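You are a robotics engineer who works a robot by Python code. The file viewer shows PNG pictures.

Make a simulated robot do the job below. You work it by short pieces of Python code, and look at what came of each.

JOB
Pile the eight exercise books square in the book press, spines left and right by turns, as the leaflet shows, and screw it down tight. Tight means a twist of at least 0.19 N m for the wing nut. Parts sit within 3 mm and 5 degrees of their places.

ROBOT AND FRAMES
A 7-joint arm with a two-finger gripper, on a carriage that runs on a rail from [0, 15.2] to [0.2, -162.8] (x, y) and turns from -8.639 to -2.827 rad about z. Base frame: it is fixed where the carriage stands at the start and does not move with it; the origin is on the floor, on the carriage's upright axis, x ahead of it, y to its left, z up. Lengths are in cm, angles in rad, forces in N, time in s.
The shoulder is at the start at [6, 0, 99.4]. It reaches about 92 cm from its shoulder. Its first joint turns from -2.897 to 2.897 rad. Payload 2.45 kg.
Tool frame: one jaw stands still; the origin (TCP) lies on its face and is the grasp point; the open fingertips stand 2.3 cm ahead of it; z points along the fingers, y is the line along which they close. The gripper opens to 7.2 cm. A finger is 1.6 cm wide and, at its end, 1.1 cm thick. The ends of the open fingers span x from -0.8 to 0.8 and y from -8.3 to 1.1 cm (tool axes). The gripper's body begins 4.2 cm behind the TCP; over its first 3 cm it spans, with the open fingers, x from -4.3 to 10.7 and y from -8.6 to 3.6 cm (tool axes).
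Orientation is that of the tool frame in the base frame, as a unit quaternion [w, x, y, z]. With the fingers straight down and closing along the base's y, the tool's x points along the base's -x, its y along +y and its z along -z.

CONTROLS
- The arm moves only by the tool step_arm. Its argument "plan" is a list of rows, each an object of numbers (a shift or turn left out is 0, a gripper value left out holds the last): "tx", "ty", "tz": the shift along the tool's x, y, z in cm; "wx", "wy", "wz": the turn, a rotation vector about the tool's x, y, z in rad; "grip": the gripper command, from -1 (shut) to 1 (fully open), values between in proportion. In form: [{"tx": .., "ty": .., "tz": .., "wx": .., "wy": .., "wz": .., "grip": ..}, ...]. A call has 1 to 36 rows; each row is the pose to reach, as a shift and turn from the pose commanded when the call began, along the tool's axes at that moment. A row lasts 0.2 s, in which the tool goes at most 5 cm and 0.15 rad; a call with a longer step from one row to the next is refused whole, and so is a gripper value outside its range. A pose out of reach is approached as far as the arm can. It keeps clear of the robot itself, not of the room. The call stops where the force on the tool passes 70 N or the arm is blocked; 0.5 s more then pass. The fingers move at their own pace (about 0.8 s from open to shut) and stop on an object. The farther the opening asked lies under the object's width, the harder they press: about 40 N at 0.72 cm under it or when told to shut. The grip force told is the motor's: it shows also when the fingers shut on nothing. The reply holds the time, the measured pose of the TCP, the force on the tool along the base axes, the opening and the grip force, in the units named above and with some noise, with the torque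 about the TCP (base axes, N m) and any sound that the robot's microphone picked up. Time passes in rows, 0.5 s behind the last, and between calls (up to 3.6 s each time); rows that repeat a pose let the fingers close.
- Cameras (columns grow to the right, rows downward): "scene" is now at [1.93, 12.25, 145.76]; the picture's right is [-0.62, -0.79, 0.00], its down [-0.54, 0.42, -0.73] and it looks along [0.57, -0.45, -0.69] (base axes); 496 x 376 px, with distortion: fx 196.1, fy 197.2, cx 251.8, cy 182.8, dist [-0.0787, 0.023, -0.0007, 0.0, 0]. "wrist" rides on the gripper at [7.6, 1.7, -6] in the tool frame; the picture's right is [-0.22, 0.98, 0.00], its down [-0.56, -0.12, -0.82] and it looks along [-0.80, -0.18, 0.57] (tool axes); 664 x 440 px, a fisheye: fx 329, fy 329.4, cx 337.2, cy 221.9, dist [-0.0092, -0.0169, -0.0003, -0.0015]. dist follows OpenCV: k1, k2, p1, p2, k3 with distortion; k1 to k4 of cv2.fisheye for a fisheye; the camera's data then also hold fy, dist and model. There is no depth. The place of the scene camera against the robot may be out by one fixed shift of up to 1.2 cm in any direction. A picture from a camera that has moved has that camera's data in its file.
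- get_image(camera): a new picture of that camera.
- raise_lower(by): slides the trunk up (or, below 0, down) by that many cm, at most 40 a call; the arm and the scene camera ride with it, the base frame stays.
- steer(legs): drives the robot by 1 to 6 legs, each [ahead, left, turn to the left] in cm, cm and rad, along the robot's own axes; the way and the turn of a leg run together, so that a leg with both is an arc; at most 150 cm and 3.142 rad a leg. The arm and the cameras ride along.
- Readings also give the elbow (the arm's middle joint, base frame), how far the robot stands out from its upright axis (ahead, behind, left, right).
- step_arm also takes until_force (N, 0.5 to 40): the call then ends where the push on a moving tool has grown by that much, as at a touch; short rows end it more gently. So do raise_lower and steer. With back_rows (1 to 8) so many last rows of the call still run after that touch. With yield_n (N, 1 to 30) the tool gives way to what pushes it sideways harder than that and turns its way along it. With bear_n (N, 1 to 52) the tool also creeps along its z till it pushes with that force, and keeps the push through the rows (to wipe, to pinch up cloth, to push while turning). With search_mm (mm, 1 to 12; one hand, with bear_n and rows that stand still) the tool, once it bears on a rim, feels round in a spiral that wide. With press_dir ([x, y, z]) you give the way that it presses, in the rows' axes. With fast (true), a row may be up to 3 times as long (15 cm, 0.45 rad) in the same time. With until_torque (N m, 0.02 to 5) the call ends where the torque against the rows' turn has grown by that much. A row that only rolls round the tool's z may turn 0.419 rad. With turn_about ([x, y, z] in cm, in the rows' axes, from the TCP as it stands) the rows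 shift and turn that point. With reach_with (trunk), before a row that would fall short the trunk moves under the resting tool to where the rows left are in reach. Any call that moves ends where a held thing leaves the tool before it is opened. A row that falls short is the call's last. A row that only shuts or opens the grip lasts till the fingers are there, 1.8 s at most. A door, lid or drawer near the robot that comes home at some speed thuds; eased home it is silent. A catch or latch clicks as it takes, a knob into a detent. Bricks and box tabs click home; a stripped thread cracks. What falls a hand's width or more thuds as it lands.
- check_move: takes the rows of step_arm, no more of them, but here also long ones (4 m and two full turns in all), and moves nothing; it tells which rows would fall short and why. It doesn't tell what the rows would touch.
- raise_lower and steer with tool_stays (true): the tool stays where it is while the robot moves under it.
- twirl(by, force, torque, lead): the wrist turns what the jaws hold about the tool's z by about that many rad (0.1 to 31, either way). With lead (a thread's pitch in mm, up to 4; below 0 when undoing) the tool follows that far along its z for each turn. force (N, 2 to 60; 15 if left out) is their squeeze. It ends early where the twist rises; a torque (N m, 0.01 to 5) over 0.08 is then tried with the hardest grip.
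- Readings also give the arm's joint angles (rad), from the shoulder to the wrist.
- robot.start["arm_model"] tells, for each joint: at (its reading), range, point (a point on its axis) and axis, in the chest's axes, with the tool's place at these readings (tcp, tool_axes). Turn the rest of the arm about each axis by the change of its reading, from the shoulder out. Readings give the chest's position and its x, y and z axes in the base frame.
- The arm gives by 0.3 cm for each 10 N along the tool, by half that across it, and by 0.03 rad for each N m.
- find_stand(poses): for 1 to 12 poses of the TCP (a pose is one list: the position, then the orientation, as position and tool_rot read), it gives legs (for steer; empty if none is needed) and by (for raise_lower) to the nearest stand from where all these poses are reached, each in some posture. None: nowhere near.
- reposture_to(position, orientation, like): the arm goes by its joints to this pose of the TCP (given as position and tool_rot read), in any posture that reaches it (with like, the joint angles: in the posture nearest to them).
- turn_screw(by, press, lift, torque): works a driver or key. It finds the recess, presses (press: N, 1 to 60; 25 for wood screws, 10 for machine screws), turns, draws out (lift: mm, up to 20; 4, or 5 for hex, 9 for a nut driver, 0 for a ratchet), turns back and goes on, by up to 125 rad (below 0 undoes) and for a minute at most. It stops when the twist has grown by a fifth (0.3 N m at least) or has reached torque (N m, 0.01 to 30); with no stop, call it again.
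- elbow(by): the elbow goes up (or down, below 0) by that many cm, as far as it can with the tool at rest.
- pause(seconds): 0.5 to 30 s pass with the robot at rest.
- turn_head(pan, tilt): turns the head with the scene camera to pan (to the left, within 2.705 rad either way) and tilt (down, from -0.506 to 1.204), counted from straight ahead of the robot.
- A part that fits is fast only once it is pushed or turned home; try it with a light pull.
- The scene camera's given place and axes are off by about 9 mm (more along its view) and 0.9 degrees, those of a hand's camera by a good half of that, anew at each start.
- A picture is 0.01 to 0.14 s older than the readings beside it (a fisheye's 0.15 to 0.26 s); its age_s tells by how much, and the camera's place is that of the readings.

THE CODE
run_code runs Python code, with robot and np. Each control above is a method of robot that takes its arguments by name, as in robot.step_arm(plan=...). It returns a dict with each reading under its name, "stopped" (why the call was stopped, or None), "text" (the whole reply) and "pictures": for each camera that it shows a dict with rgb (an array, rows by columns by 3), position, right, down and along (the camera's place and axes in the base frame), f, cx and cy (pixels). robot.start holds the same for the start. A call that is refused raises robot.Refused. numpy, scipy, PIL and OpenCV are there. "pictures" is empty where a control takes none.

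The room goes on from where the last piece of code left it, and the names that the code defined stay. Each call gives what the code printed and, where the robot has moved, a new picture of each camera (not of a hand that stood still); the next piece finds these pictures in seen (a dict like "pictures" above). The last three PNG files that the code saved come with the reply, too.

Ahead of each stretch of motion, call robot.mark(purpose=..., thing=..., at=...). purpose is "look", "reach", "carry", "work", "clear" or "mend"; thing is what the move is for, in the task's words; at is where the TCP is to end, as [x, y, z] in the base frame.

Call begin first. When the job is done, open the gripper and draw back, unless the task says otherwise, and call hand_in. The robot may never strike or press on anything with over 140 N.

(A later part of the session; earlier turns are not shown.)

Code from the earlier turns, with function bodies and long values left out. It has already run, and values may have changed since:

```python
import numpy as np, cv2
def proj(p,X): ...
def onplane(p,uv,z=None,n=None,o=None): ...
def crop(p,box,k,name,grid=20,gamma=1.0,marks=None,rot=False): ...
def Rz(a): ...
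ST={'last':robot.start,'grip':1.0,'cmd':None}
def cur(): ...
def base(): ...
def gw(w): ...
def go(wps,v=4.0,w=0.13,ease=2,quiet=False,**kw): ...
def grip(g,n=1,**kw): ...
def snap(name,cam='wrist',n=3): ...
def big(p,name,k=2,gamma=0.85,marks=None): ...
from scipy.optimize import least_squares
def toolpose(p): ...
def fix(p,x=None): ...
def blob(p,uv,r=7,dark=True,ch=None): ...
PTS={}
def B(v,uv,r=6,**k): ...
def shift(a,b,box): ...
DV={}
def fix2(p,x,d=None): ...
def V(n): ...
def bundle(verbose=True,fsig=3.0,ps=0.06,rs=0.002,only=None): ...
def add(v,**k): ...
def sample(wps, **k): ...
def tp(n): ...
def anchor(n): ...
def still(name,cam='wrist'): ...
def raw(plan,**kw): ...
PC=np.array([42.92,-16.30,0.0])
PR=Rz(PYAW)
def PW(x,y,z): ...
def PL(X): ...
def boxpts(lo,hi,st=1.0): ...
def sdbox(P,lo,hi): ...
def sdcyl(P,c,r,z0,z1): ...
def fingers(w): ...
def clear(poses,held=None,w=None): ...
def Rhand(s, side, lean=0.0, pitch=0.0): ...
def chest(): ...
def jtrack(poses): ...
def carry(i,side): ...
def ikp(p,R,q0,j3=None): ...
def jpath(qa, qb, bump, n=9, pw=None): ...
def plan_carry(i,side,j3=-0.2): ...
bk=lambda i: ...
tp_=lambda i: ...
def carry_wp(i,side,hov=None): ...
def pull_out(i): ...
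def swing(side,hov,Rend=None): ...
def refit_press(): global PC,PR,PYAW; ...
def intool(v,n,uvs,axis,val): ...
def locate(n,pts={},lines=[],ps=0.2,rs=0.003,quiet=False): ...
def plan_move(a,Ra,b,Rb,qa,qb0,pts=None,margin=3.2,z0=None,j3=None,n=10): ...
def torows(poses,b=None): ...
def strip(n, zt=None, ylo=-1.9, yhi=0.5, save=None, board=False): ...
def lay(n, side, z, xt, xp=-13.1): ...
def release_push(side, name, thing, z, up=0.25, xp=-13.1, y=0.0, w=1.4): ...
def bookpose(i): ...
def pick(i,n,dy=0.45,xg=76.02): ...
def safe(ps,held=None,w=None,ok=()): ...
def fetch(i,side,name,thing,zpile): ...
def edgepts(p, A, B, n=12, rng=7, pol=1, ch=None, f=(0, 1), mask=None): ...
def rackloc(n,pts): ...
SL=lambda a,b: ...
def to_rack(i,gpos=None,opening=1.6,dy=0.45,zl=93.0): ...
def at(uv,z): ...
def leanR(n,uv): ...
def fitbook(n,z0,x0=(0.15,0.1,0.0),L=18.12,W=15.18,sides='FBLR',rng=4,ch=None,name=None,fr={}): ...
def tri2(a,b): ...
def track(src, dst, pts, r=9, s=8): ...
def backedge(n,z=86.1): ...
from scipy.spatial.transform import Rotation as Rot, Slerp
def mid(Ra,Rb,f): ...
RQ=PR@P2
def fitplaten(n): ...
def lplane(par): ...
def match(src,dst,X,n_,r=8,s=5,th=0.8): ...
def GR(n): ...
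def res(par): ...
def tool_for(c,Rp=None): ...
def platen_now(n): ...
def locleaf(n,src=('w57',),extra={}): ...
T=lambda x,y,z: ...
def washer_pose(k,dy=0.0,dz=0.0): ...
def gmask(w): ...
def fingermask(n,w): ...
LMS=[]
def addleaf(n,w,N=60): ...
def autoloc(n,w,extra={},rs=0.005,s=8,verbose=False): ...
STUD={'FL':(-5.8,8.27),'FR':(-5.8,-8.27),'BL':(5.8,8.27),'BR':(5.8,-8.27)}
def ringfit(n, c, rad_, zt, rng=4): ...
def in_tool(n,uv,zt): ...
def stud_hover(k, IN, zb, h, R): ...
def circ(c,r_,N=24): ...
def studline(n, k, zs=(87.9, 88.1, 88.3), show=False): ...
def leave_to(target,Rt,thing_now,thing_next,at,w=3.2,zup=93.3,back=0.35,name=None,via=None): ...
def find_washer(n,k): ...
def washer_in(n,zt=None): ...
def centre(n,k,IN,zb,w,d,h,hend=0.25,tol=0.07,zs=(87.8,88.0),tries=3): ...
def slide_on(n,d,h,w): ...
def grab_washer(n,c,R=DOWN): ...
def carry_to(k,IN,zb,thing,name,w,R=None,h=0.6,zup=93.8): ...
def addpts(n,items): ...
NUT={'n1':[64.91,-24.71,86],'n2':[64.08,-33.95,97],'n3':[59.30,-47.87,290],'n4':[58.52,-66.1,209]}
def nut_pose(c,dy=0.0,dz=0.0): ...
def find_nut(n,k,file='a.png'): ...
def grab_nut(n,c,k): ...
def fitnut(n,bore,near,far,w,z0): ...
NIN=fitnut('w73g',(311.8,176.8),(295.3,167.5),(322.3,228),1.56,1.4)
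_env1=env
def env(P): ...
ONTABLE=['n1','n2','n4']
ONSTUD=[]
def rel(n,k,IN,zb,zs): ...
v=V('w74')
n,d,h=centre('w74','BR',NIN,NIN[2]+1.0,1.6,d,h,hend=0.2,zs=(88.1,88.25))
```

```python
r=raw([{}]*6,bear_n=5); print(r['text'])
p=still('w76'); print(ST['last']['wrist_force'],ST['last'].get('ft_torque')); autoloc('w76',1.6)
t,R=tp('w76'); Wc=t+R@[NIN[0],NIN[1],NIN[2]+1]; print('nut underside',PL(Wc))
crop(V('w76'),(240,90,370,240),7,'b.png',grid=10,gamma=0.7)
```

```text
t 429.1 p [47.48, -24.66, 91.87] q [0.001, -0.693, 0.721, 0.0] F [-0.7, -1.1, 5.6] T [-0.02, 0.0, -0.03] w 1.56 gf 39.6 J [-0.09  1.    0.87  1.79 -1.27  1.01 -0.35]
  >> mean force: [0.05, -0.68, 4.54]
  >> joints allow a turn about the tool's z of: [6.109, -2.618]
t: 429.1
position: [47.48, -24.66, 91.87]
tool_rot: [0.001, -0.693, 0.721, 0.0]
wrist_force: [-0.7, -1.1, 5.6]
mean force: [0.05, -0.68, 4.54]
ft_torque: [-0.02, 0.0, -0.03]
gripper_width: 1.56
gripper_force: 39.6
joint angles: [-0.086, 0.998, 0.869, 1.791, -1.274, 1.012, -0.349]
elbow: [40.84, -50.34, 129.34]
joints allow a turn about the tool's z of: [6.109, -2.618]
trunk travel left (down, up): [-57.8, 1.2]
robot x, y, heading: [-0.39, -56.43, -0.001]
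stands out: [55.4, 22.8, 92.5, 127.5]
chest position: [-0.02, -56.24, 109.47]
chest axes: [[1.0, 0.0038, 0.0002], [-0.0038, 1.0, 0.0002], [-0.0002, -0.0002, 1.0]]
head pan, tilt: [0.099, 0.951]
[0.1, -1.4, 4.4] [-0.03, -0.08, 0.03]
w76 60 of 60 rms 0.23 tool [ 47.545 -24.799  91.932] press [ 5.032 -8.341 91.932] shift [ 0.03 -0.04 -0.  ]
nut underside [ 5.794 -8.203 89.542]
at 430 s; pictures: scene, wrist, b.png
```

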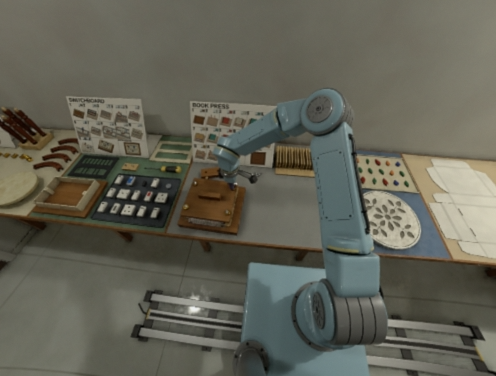

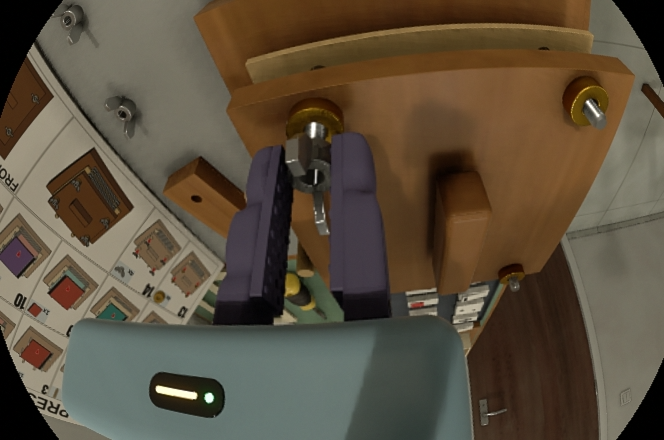

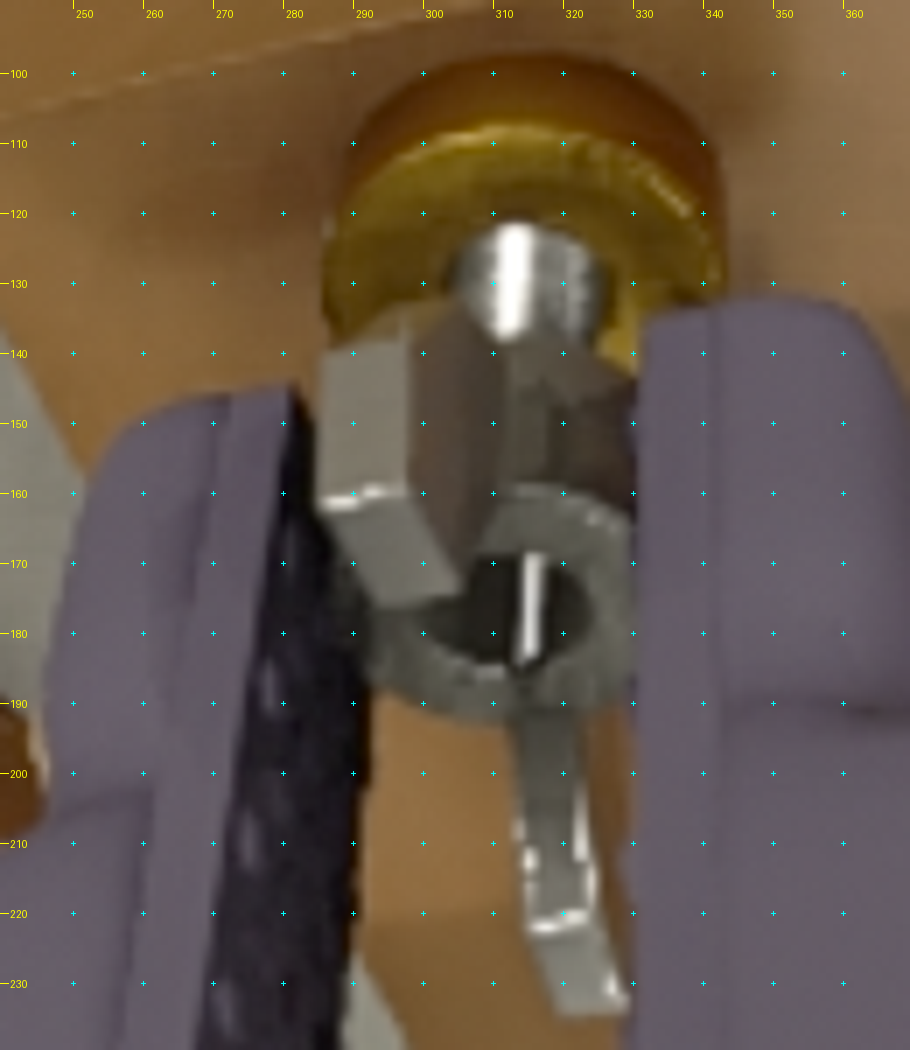

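```python
v=V('w76'); t,R=tp('w76')
M=np.vstack([t+circ([NIN[0],NIN[1],NIN[2]+1],0.8,28)@R.T,t+circ([NIN[0],NIN[1],NIN[2]],0.8,28)@R.T,circ(PW(*STUD['BR'],88.17),1.1,28),circ(PW(*STUD['BR'],87.57),1.1,28),circ(PW(*STUD['BR'],88.17),0.42,14)])
crop(v,(275,90,355,200),10,'a.png',grid=10,gamma=0.7,marks=proj(v,M))
M=np.vstack([circ(PW(*STUD['FR'],88.17),1.1,20),circ(PW(*STUD['FR'],87.57),1.1,20),circ(PW(*STUD['FR'],89.36),0.29,10)])
crop(v,(555,65,625,140),12,'b.png',grid=10,gamma=0.7,marks=proj(v,M))
```

```text
at 430 s; pictures: a.png, b.png
```

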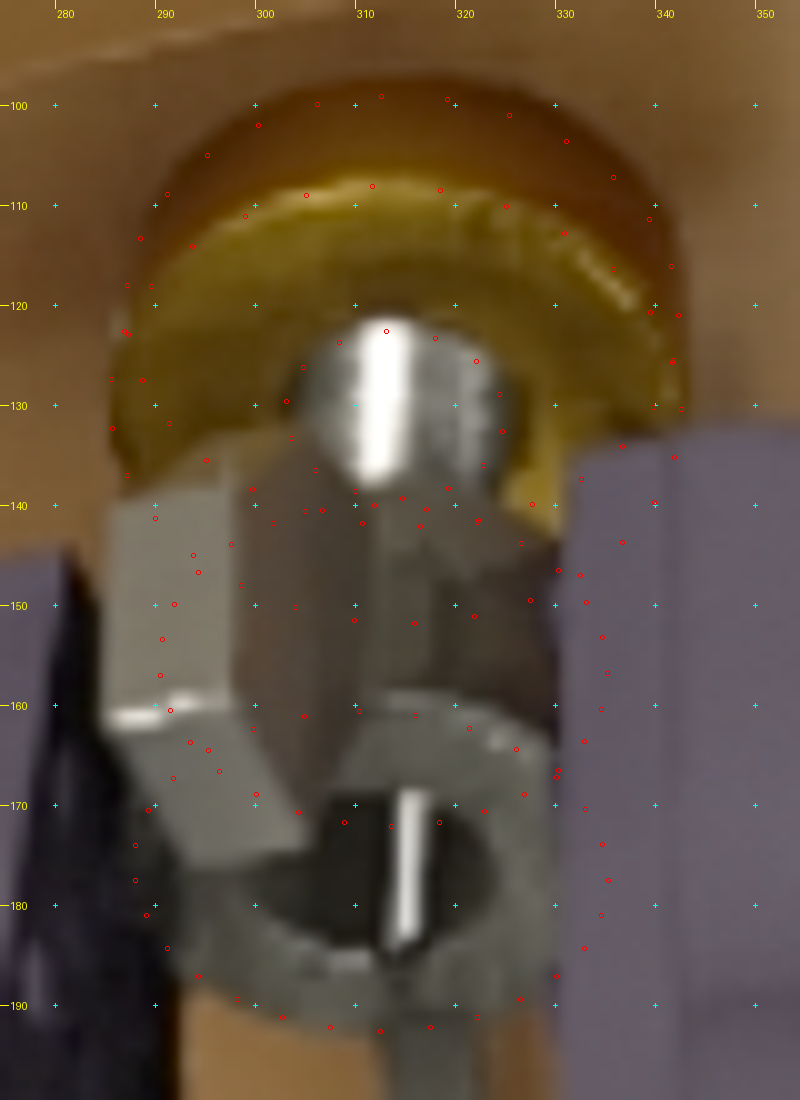

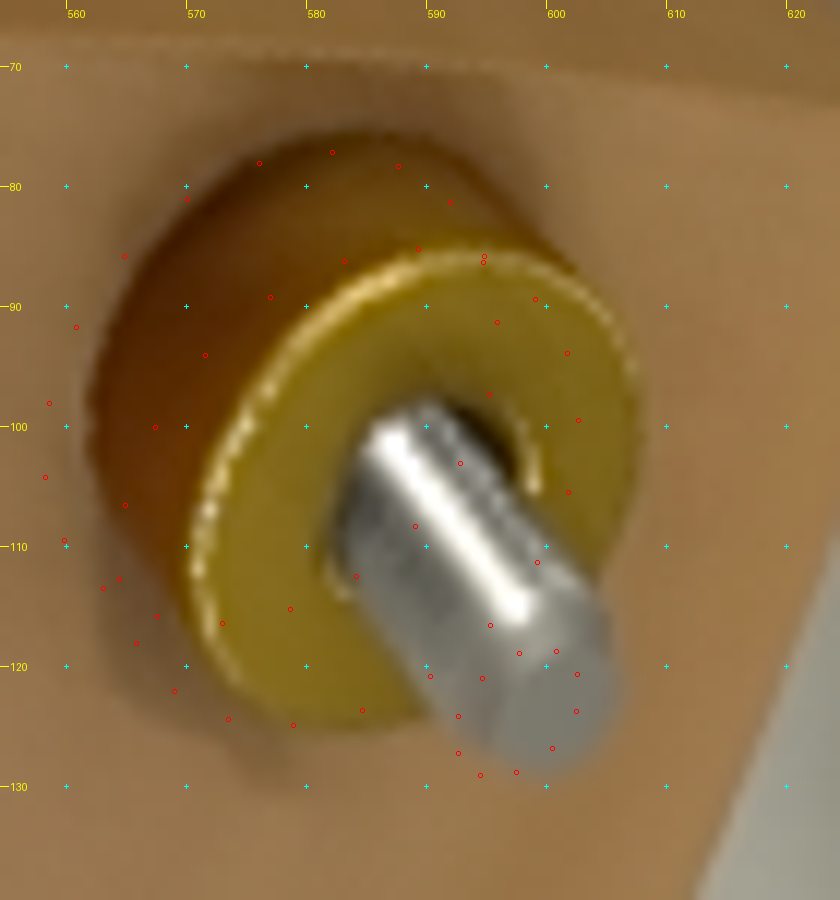

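```python
v=V('w76')
crop(v,(490,255,540,300),14,'a.png',grid=5,gamma=0.7,marks=proj(v,[PTS['tFL']]))
crop(v,(175,0,255,120),8,'b.png',grid=10,gamma=0.7,marks=proj(v,[PTS['base_BR']]))
crop(v,(150,150,320,290),6,'c.png',grid=10,gamma=0.7,marks=proj(v,list(PTS.values())))
```

```text
at 430 s; pictures: a.png, b.png, c.png
```

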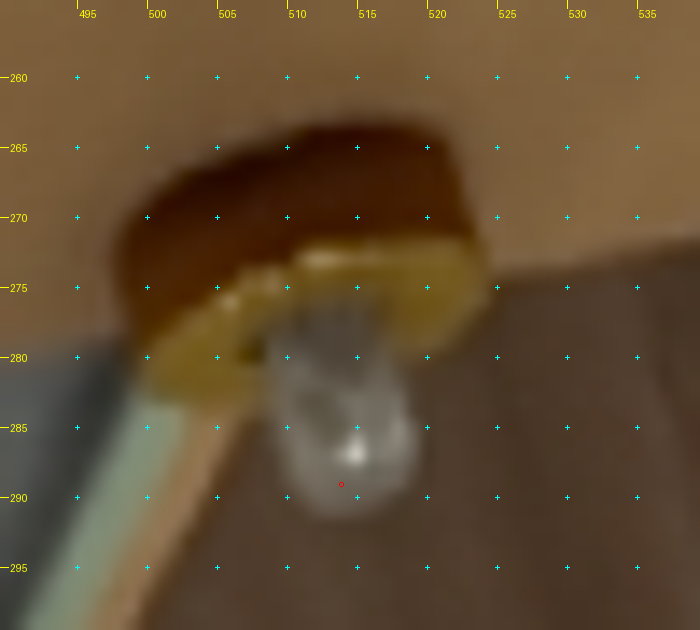

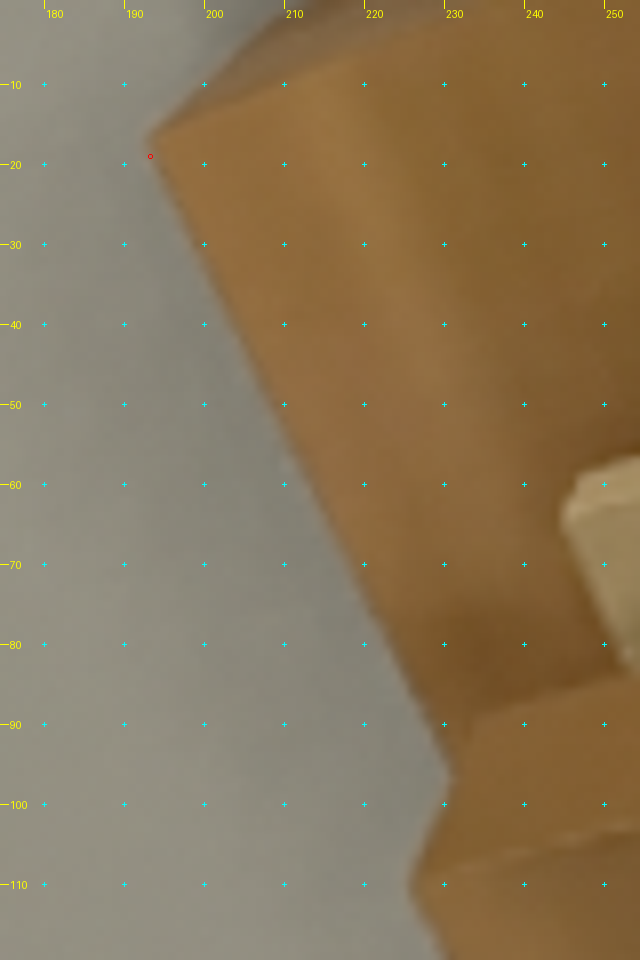

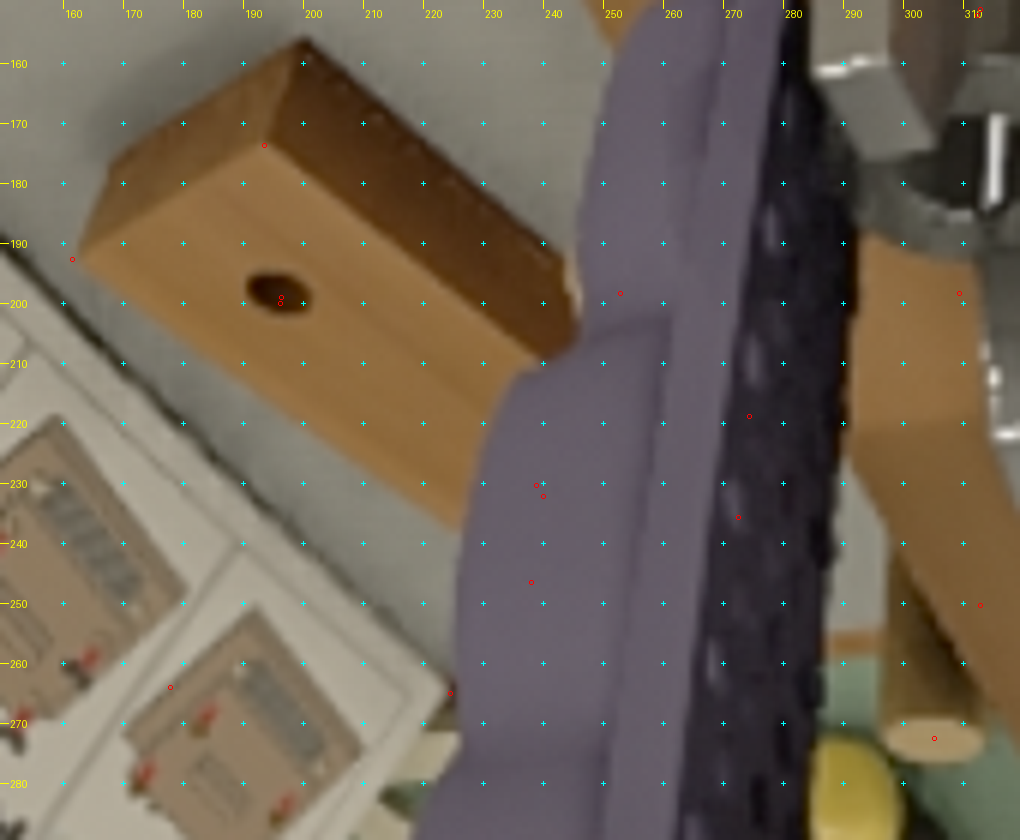

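```python
def leafobs(n,w,s=8,skip=()):
    m=fingermask(n,w); o=[]
    for i,(src,X,nn) in enumerate(LMS):
        if src==n or src in skip: continue
        uv=proj(V(n),X[None])[0]
        if not(0<uv[0]<663 and 0<uv[1]<439) or m[int(uv[1]),int(uv[0])]==0: continue
        q=match(src,n,X,nn,r=9,s=s,th=0.88)
        if q is not None: o.append((X,q,1.5 if nn[2]<0.9 else 0.4))
    return o
def solve(n,obs,ps=0.2,rs=0.005,pr=True):
    X=np.array([o[0] for o in obs]); U=np.array([o[1] for o in obs],float); S=np.array([o[2] for o in obs])[:,None]
    def res(d):
        DV[n]=d; return np.r_[((proj(V(n),X)-U)/S).ravel(),d[:3]/ps,d[3:]/rs]
    s=least_squares(res,np.array(DV.get(n,np.zeros(6)),float),loss='soft_l1',f_scale=1.5,x_scale=[.1,.1,.1,.003,.003,.003]); DV[n]=s.x
    E=proj(V(n),X)-U; near=S[:,0]<1.0; t,R=tp(n)
    if pr: print(n,'tool press',PL(t).round(3),'shift',s.x[:3].round(2),(s.x[3:]*1000).round(1),'far n %d rms %.2f'%((~near).sum(),np.sqrt((E[~near]**2).mean()) if (~near).any() else 0),'near',E[near].round(1).tolist())
LMS[:]=[l for l in LMS if l[0]!='w74']
far=leafobs('w76',1.6,skip=('w68',))
near=[(PTS['tFR'],(600.8,123.5),0.4),(PTS['tFL'],(514.3,289.0),0.5),(PTS['base_BR'],(192.6,16.5),0.5),(PTS['hh_R'],(196.0,198.3),0.5),(PW(*STUD['BR'],88.17),(314.0,131.0),0.7)]
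solve('w76',far+near); t,R=tp('w76'); print('nut underside',PL(t+R@[NIN[0],NIN[1],NIN[2]+1]))
solve('w76',near); t,R=tp('w76'); print('nut underside',PL(t+R@[NIN[0],NIN[1],NIN[2]+1]))
solve('w76',far+near)
```

```text
w76 tool press [ 5.077 -8.236 91.826] shift [ 0.07  0.06 -0.11] [ 0.   0.2 -1.1] far n 55 rms 0.23 near [[-0.1, 0.0], [0.9, 0.1], [-0.1, 1.1], [0.3, 0.4], [0.3, -0.6]]
nut underside [ 5.841 -8.091 89.438]
w76 tool press [ 5.076 -8.221 91.83 ] shift [ 0.09  0.07 -0.11] [ 1.  -0.4  1.1] far n 0 rms 0.00 near [[-0.1, 0.2], [0.5, 0.1], [-0.1, 0.4], [-0.1, -0.2], [0.2, -1.1]]
nut underside [ 5.841 -8.072 89.441]
w76 tool press [ 5.077 -8.236 91.826] shift [ 0.07  0.06 -0.11] [ 0.   0.2 -1.1] far n 55 rms 0.23 near [[-0.1, 0.0], [0.9, 0.1], [-0.1, 1.1], [0.3, 0.4], [0.3, -0.6]]
at 430 s; pictures: none, as the robot has not moved
```

```python
r=raw([{'tx':0.07,'ty':0.02},{'tx':0.14,'ty':0.04},{'tx':0.2,'ty':0.05}]+[{'tx':0.2,'ty':0.05}]*4,bear_n=3)
p=still('w77'); print(ST['last']['wrist_force'],ST['last'].get('ft_torque'))
def addnear(n,items):
    for uv,z_ in items: LMS.append((n,onplane(V(n),np.array(uv,float),z=z_).reshape(3),np.array([0,0,1.0])))
addnear('w76',[((226,109.5),87.55),((631.5,76),87.55),((600.8,123.5),89.36),((514.3,289.0),89.36),((196.0,198.3),80.15),((192.6,16.5),81.0),((539,271.5),87.55),((245,64),83.83),((590,31),83.83),((585,85),88.0)])
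def auto2(n,w,extra=[],skip=('w68',)):
    o=leafobs(n,w,skip=skip)+extra; solve(n,o)
auto2('w77',1.6); t,R=tp('w77'); print('nut underside',PL(t+R@[NIN[0],NIN[1],NIN[2]+1]))
crop(V('w77'),(240,90,370,240),7,'b.png',grid=10,gamma=0.7)
```

```text
t 431.1 p [47.42, -24.89, 91.37] q [0.0, -0.693, 0.721, 0.0] F [-0.6, -0.4, -0.1] T [-0.04, 0.04, 0.03] w 1.56 gf 39.8 J [-0.08  1.    0.86  1.8  -1.28  1.   -0.34]
  >> mean force: [-0.01, -0.18, -0.23]
  >> joints allow a turn about the tool's z of: [6.109, -2.618]
[-0.7, 0.3, -0.9] [0.0, 0.02, 0.04]
w77 tool press [ 5.032 -8.413 91.436] shift [-0.01  0.07 -0.03] [-0.5  2.3  0.3] far n 51 rms 0.30 near [[0.1, 0.4], [0.3, -0.2], [0.3, 0.0], [0.0, -0.0], [0.2, -0.0], [0.1, 0.2], [0.0, 0.3], [-0.5, -0.2]]
nut underside [ 5.79  -8.269 89.045]
at 432 s; pictures: scene, wrist, b.png
```

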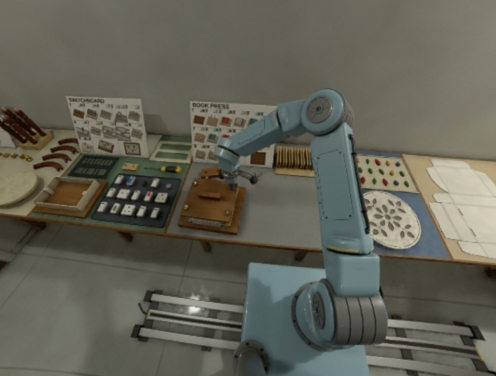

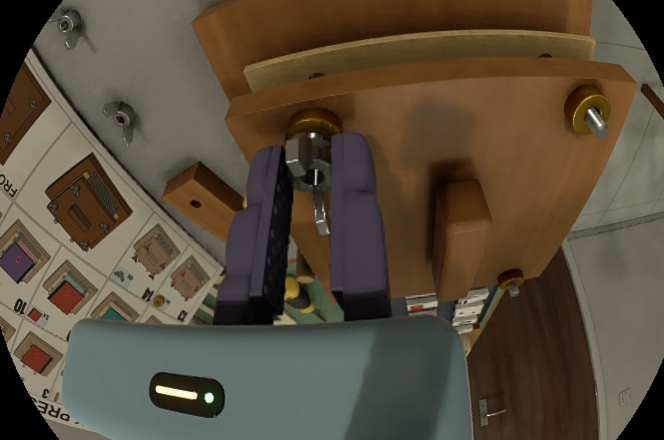

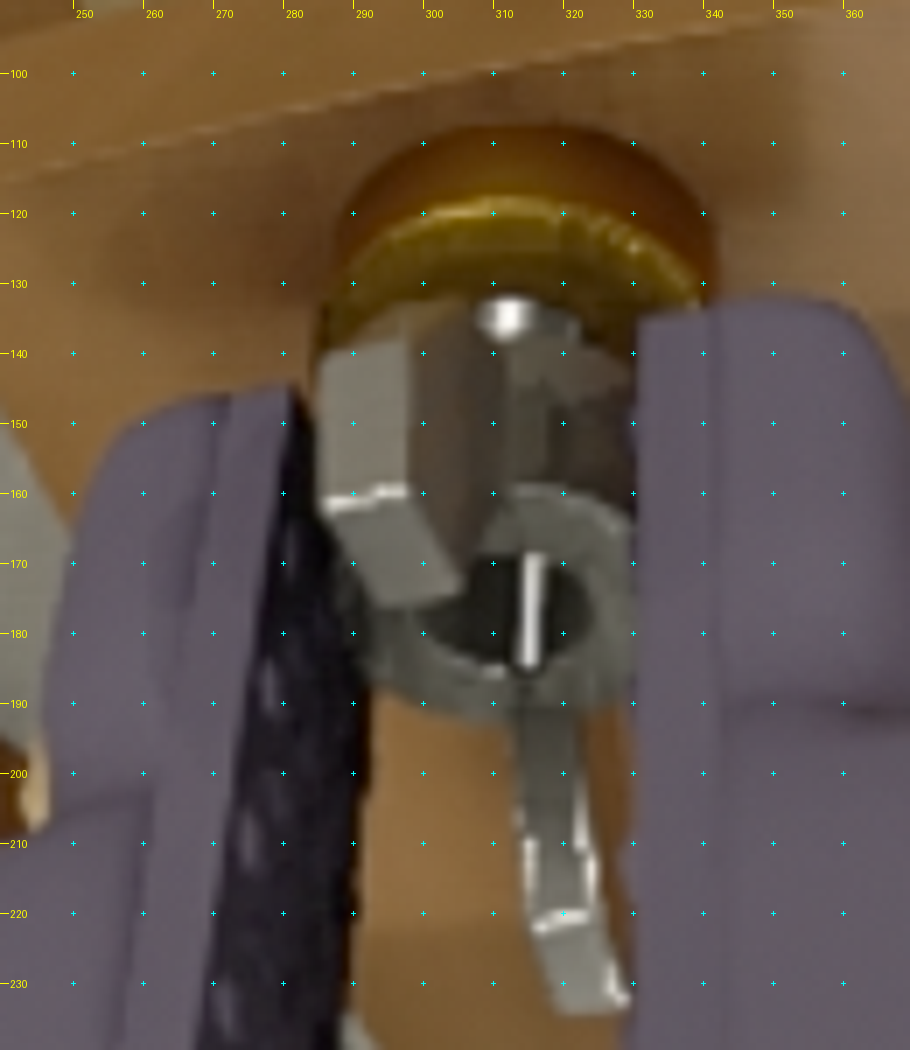

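```python
r=raw([{}]*5,bear_n=4)
p=still('w78'); print(ST['last']['wrist_force'],ST['last'].get('ft_torque'))
auto2('w78',1.6); t,R=tp('w78'); print('nut underside',PL(t+R@[NIN[0],NIN[1],NIN[2]+1]))
crop(V('w78'),(240,90,370,240),7,'b.png',grid=10,gamma=0.7)
```

```text
t 432.8 p [47.42, -24.89, 91.37] q [0.0, -0.693, 0.721, 0.0] F [-0.4, -0.1, 1.7] T [-0.02, -0.04, 0.02] w 1.56 gf 39.7 J [-0.09  1.    0.86  1.8  -1.28  1.   -0.34]
  >> mean force: [-0.27, -0.15, 4.19]
  >> joints allow a turn about the tool's z of: [6.109, -2.618]
[0.2, 0.9, 2.4] [0.0, -0.01, 0.04]
w78 tool press [ 5.026 -8.41  91.441] shift [-0.02  0.08 -0.01] [-1.1  1.8  0.5] far n 52 rms 0.33 near [[0.2, 0.3], [0.2, -0.2], [0.3, 0.0], [0.0, -0.1], [-0.1, 0.5], [0.2, 0.3], [0.2, 0.3], [-0.2, -0.2]]
nut underside [ 5.787 -8.266 89.051]
at 433 s; pictures: scene, wrist, b.png
```

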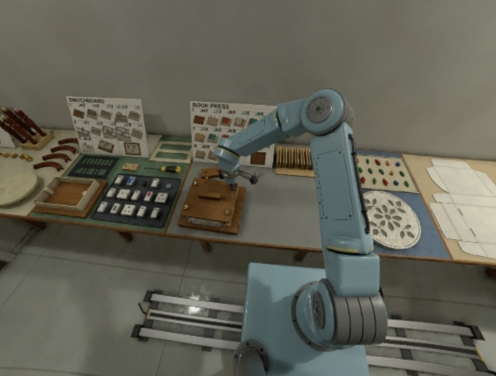

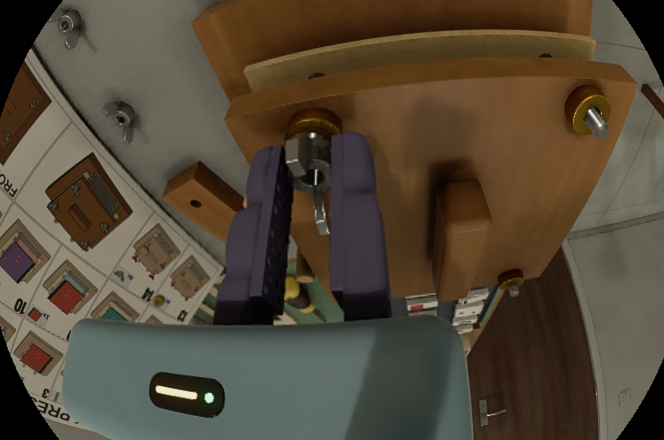

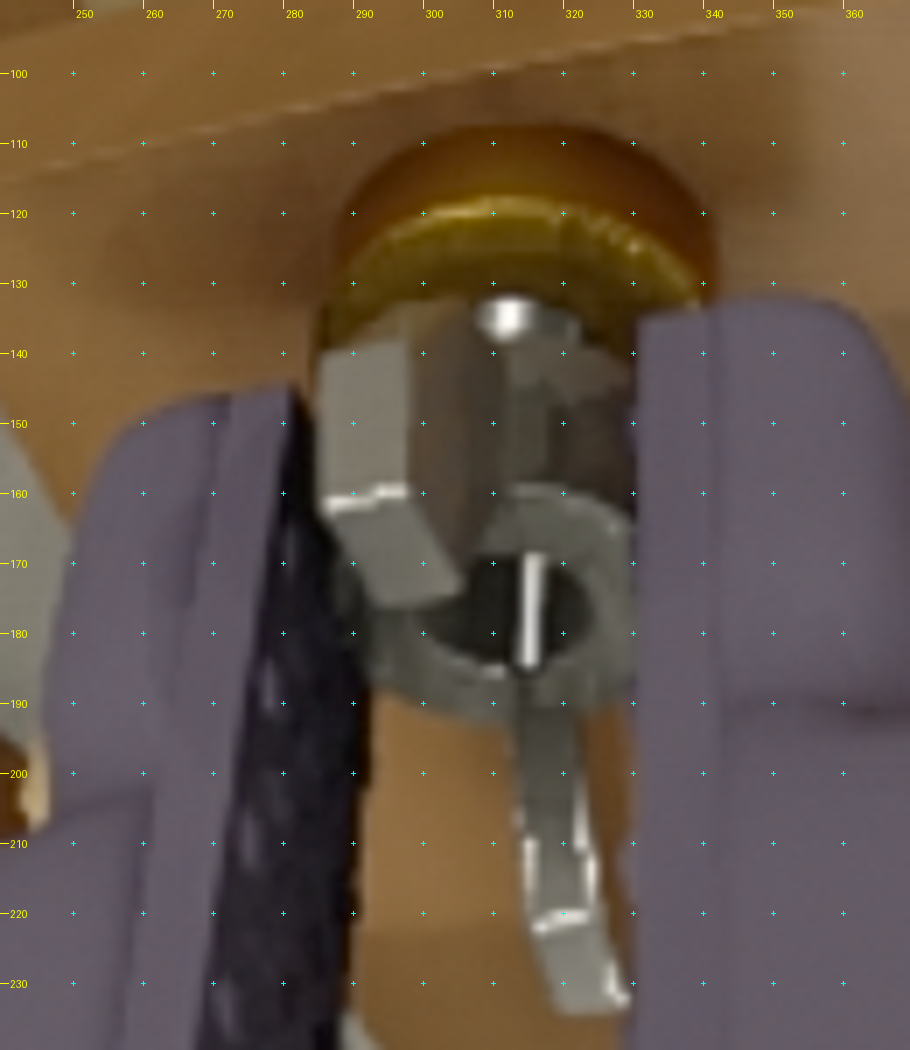

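```python
def angles(total,step=0.4):
    n=int(np.ceil(abs(total)/step+0.6)); wts=np.ones(n); wts[0]=wts[-1]=0.7
    return np.cumsum(wts)/wts.sum()*total
robot.mark(purpose='work',thing='first wing nut (screw it down)',at=PW(5.8,-8.27,90.6).tolist())
AX=[float(NIN[0]),float(NIN[1]),0.0]
plan=[{'wz':float(a)} for a in angles(np.pi,0.3)]
try:
    r=raw(plan,bear_n=3,turn_about=AX,until_torque=0.18); print(r['text'])
except robot.Refused as e: print('refused',e)
```

```text
refused row 2 steps farther than a row can; nothing moved
at 433 s; pictures: scene, wrist
```

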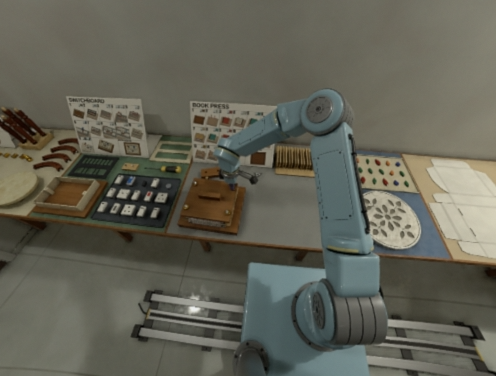

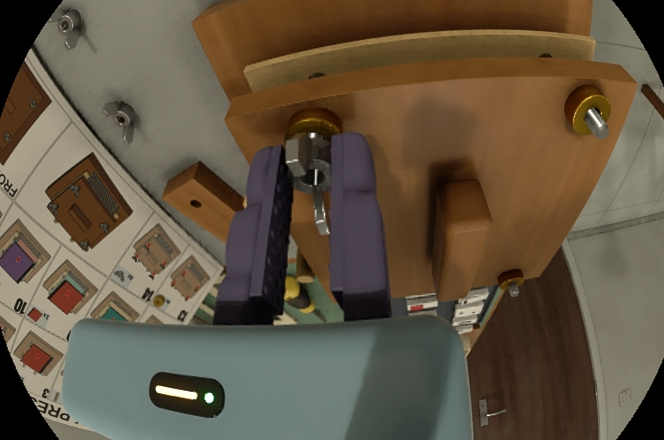

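```python
def probe(row,**kw):
    bad=dict(row); bad['tx']=row.get('tx',0)+40
    try: robot.step_arm(plan=[row,bad],**kw); return 'MOVED'
    except robot.Refused as e: return 'ok' if 'row 2' in str(e) else str(e)[:60]
for a in (0.16,0.2,0.22,0.24,0.255,0.265,0.3): print(a,probe({'wz':a},turn_about=AX))
for s_ in (0.1,0.15,0.19,0.21,0.3): print('shift',s_,probe({'wz':0.41,'tx':s_}),probe({'wz':0.41,'tz':s_}))
print(probe({'wz':0.44,'tx':1.0},fast=True),probe({'wz':0.6},fast=True),probe({'wz':0.4,'tx':0.3},fast=True,until_torque=0.1))
```

```text
0.16 ok
0.2 ok
0.22 ok
0.24 ok
0.255 ok
0.265 row 1 steps farther than a row can; nothing moved
0.3 row 1 steps farther than a row can; nothing moved
shift 0.1 ok ok
shift 0.15 ok ok
shift 0.19 ok ok
shift 0.21 row 1 steps farther than a row can; nothing moved row 1 steps farther than a row can; nothing moved
shift 0.3 row 1 steps farther than a row can; nothing moved row 1 steps farther than a row can; nothing moved
ok row 1 steps farther than a row can; nothing moved ok
at 433 s; pictures: scene, wrist
```

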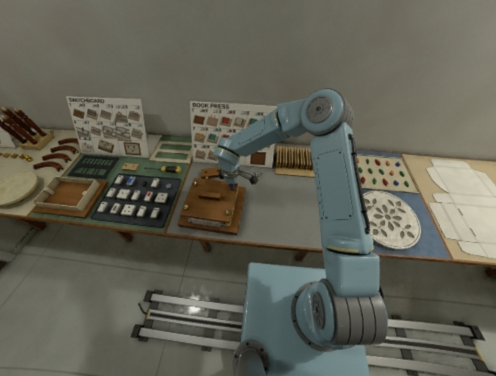

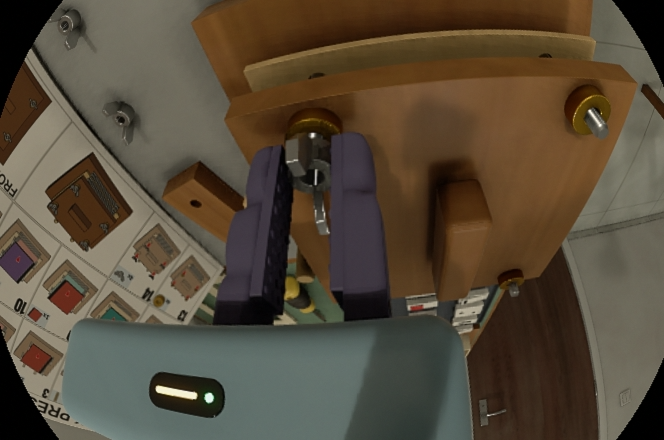

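```python
plan=[{'wz':float(a)} for a in angles(np.pi,0.25)]
r=raw(plan,bear_n=3,turn_about=AX,until_torque=0.18); print(r['text'])
p=still('w79'); print(ST['last']['wrist_force'],ST['last'].get('ft_torque'))
v=V('w79'); big(v,'a.png',marks=proj(v,list(PTS.values())))
crop(V('w79'),(240,90,370,240),7,'b.png',grid=10,gamma=0.7)
```

```text
t 436.6 p [48.95, -24.66, 91.58] q [-0.001, 0.722, 0.692, -0.001] F [0.0, -1.3, 2.6] T [-0.03, 0.0, 0.03] w 1.56 gf 40.3 J [-0.45  0.83  0.27  1.74 -0.53  0.71  2.35]
  >> joints allow a turn about the tool's z of: [2.967, -5.76]
t: 436.6
position: [48.95, -24.66, 91.58]
tool_rot: [-0.001, 0.722, 0.692, -0.001]
wrist_force: [0.0, -1.3, 2.6]
ft_torque: [-0.03, 0.0, 0.03]
gripper_width: 1.56
gripper_force: 40.3
joint angles: [-0.447, 0.834, 0.271, 1.742, -0.534, 0.714, 2.354]
elbow: [34.86, -41.02, 133.85]
joints allow a turn about the tool's z of: [2.967, -5.76]
trunk travel left (down, up): [-57.8, 1.2]
robot x, y, heading: [-0.39, -56.44, -0.001]
stands out: [55.5, 22.8, 92.5, 127.5]
chest position: [-0.0, -56.24, 109.47]
chest axes: [[1.0, 0.0038, 0.0001], [-0.0038, 1.0, 0.0002], [-0.0001, -0.0002, 1.0]]
head pan, tilt: [0.099, 0.951]
[0.7, -0.5, 3.2] [0.0, 0.01, 0.07]
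at 437 s; pictures: scene, wrist, a.png, b.png
```

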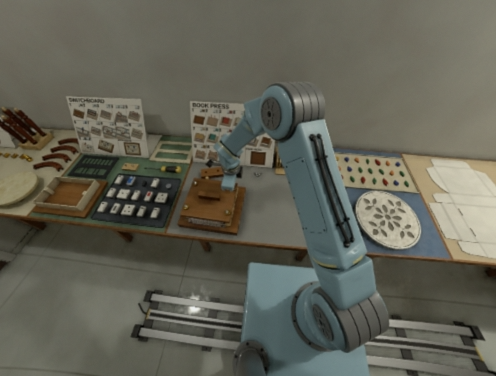

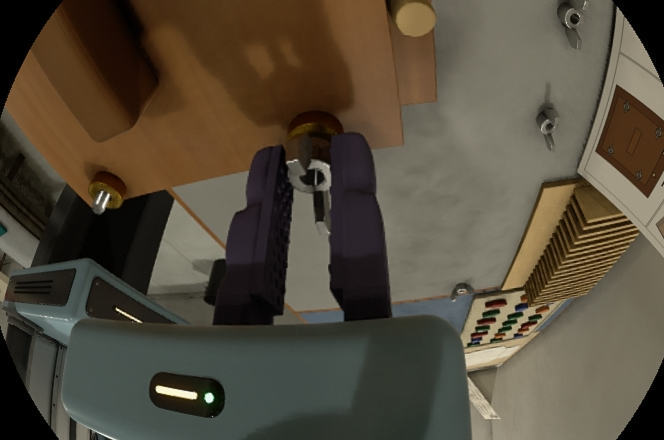

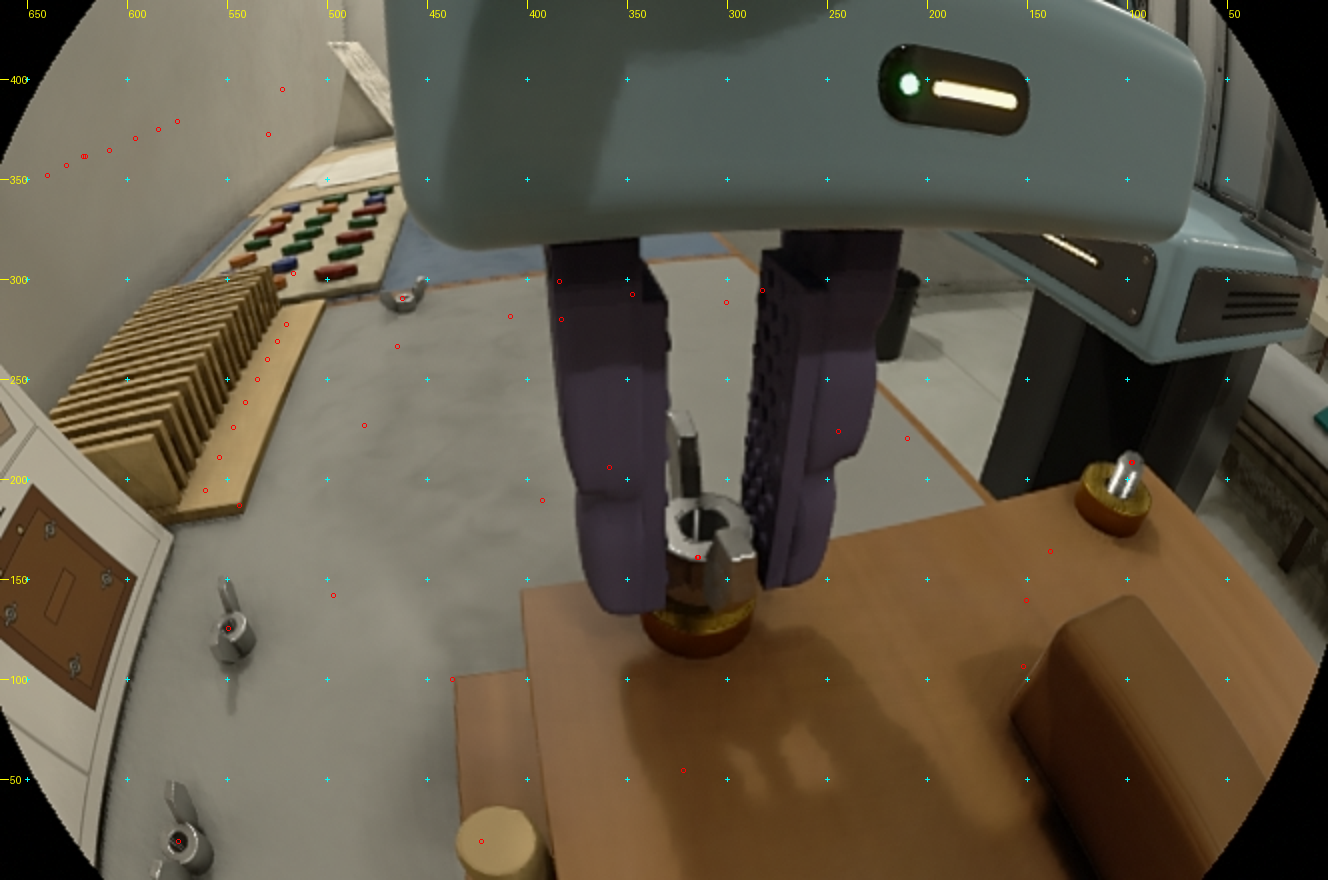

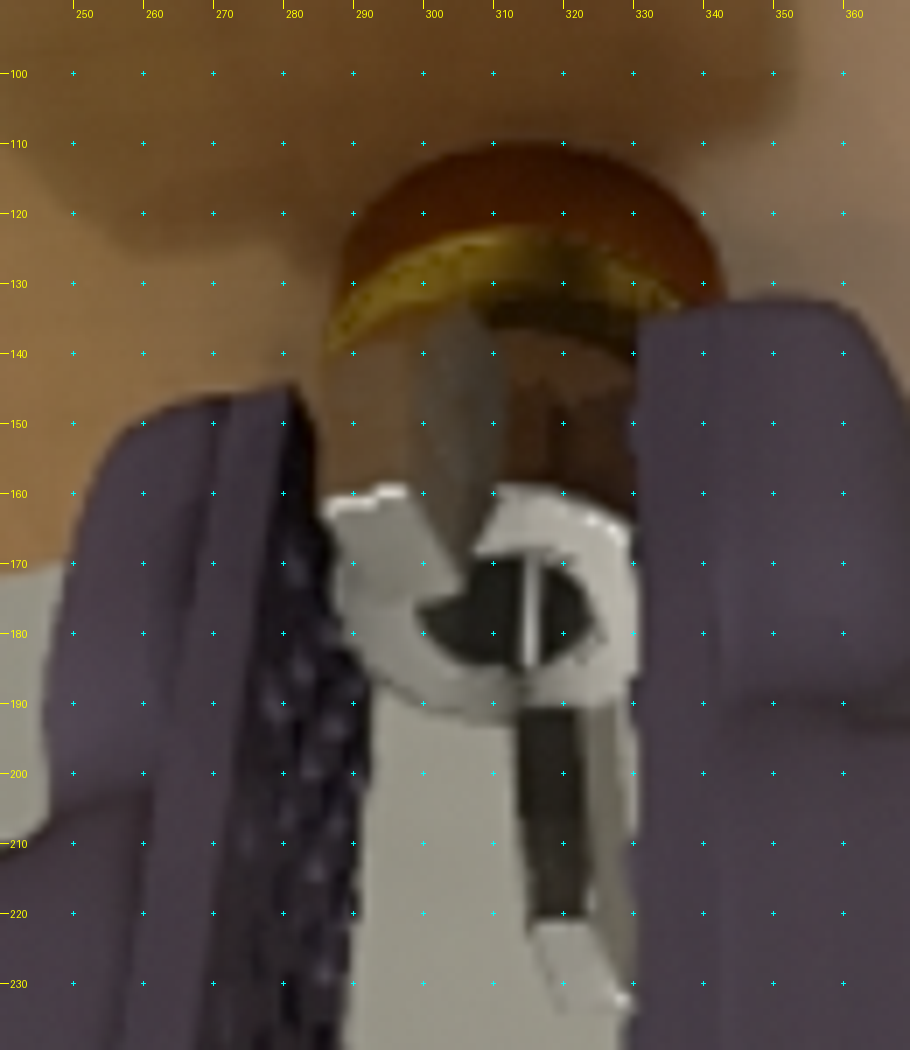

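```python
def spin_pose(a,phi,e=0.0,dz=0.0,dx=0.0):
    a=np.array([a[0],a[1],0.0]); p=a+Rz(phi)@(-a+[dx,e,0])+[0,0,dz]
    return {'tx':float(p[0]),'ty':float(p[1]),'tz':float(p[2]),'wz':float(phi)}
PITCH=0.125
def regrip_rows(a,back=np.pi,dz=0.0,dx=0.0,de=0.0,wclose=1.3):
    E=2.55+a[1]   # extra radial offset that takes the fixed jaw clear of the wings
    rows=[{'grip':gw(5.1)}]
    rows+=[spin_pose(a,-0.12,0.55*E,dz*0.5),spin_pose(a,-0.42,E,dz)]
    n=int(np.ceil((back-0.84)/0.44))
    rows+=[spin_pose(a,-0.42-(back-0.84)*(i+1)/n,E,dz,dx) for i in range(n)]
    rows+=[spin_pose(a,-back+0.12,0.55*E,dz,dx),spin_pose(a,-back,de,dz,dx)]
    rows.append(dict(rows[-1],grip=gw(wclose)))
    return rows
def cycle(a,fwd=np.pi,back=np.pi,dz=0.0,dx=0.0,de=0.0,guard=0.15,step=0.44):
    rows=regrip_rows(a,back,dz,dx,de)
    rows+=[spin_pose(a,-back+x,de,dz+PITCH*x/(2*np.pi),dx) for x in angles(fwd,step)]
    r=robot.step_arm(plan=rows,fast=True,until_torque=guard); ST['last']=r; ST['cmd']=None; ST['grip']=gw(1.3)
    print('t %.1f'%r['t'],'p',PL(r['position']).round(2),'F',r['wrist_force'],'T',r['ft_torque'],'w',r['gripper_width'],'gf',r['gripper_force'],'J',np.round(r['joint angles'],2).tolist(),r['stopped'] or '',r.get('sound',''))
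    return r
r=cycle(AX,fwd=0.7*np.pi,dz=-0.33); TURN=1.7*np.pi
p=still('w80'); print(ST['last']['wrist_force'],ST['last'].get('ft_torque'))
v=V('w80'); big(v,'a.png',marks=proj(v,list(PTS.values())))
crop(v,(240,80,370,240),7,'b.png',grid=10,gamma=0.7)
```

```text
t 442.1 p [ 6.12 -7.65 91.74] F [0.9, -0.8, 0.3] T [-0.01, 0.01, 0.05] w 1.58 gf 15.9 J [-0.33, 0.87, 0.47, 1.74, -0.8, 0.78, 1.6]  
[2.5, -0.6, -0.7] [0.0, 0.0, -0.03]
at 443 s; pictures: scene, wrist, a.png, b.png
```

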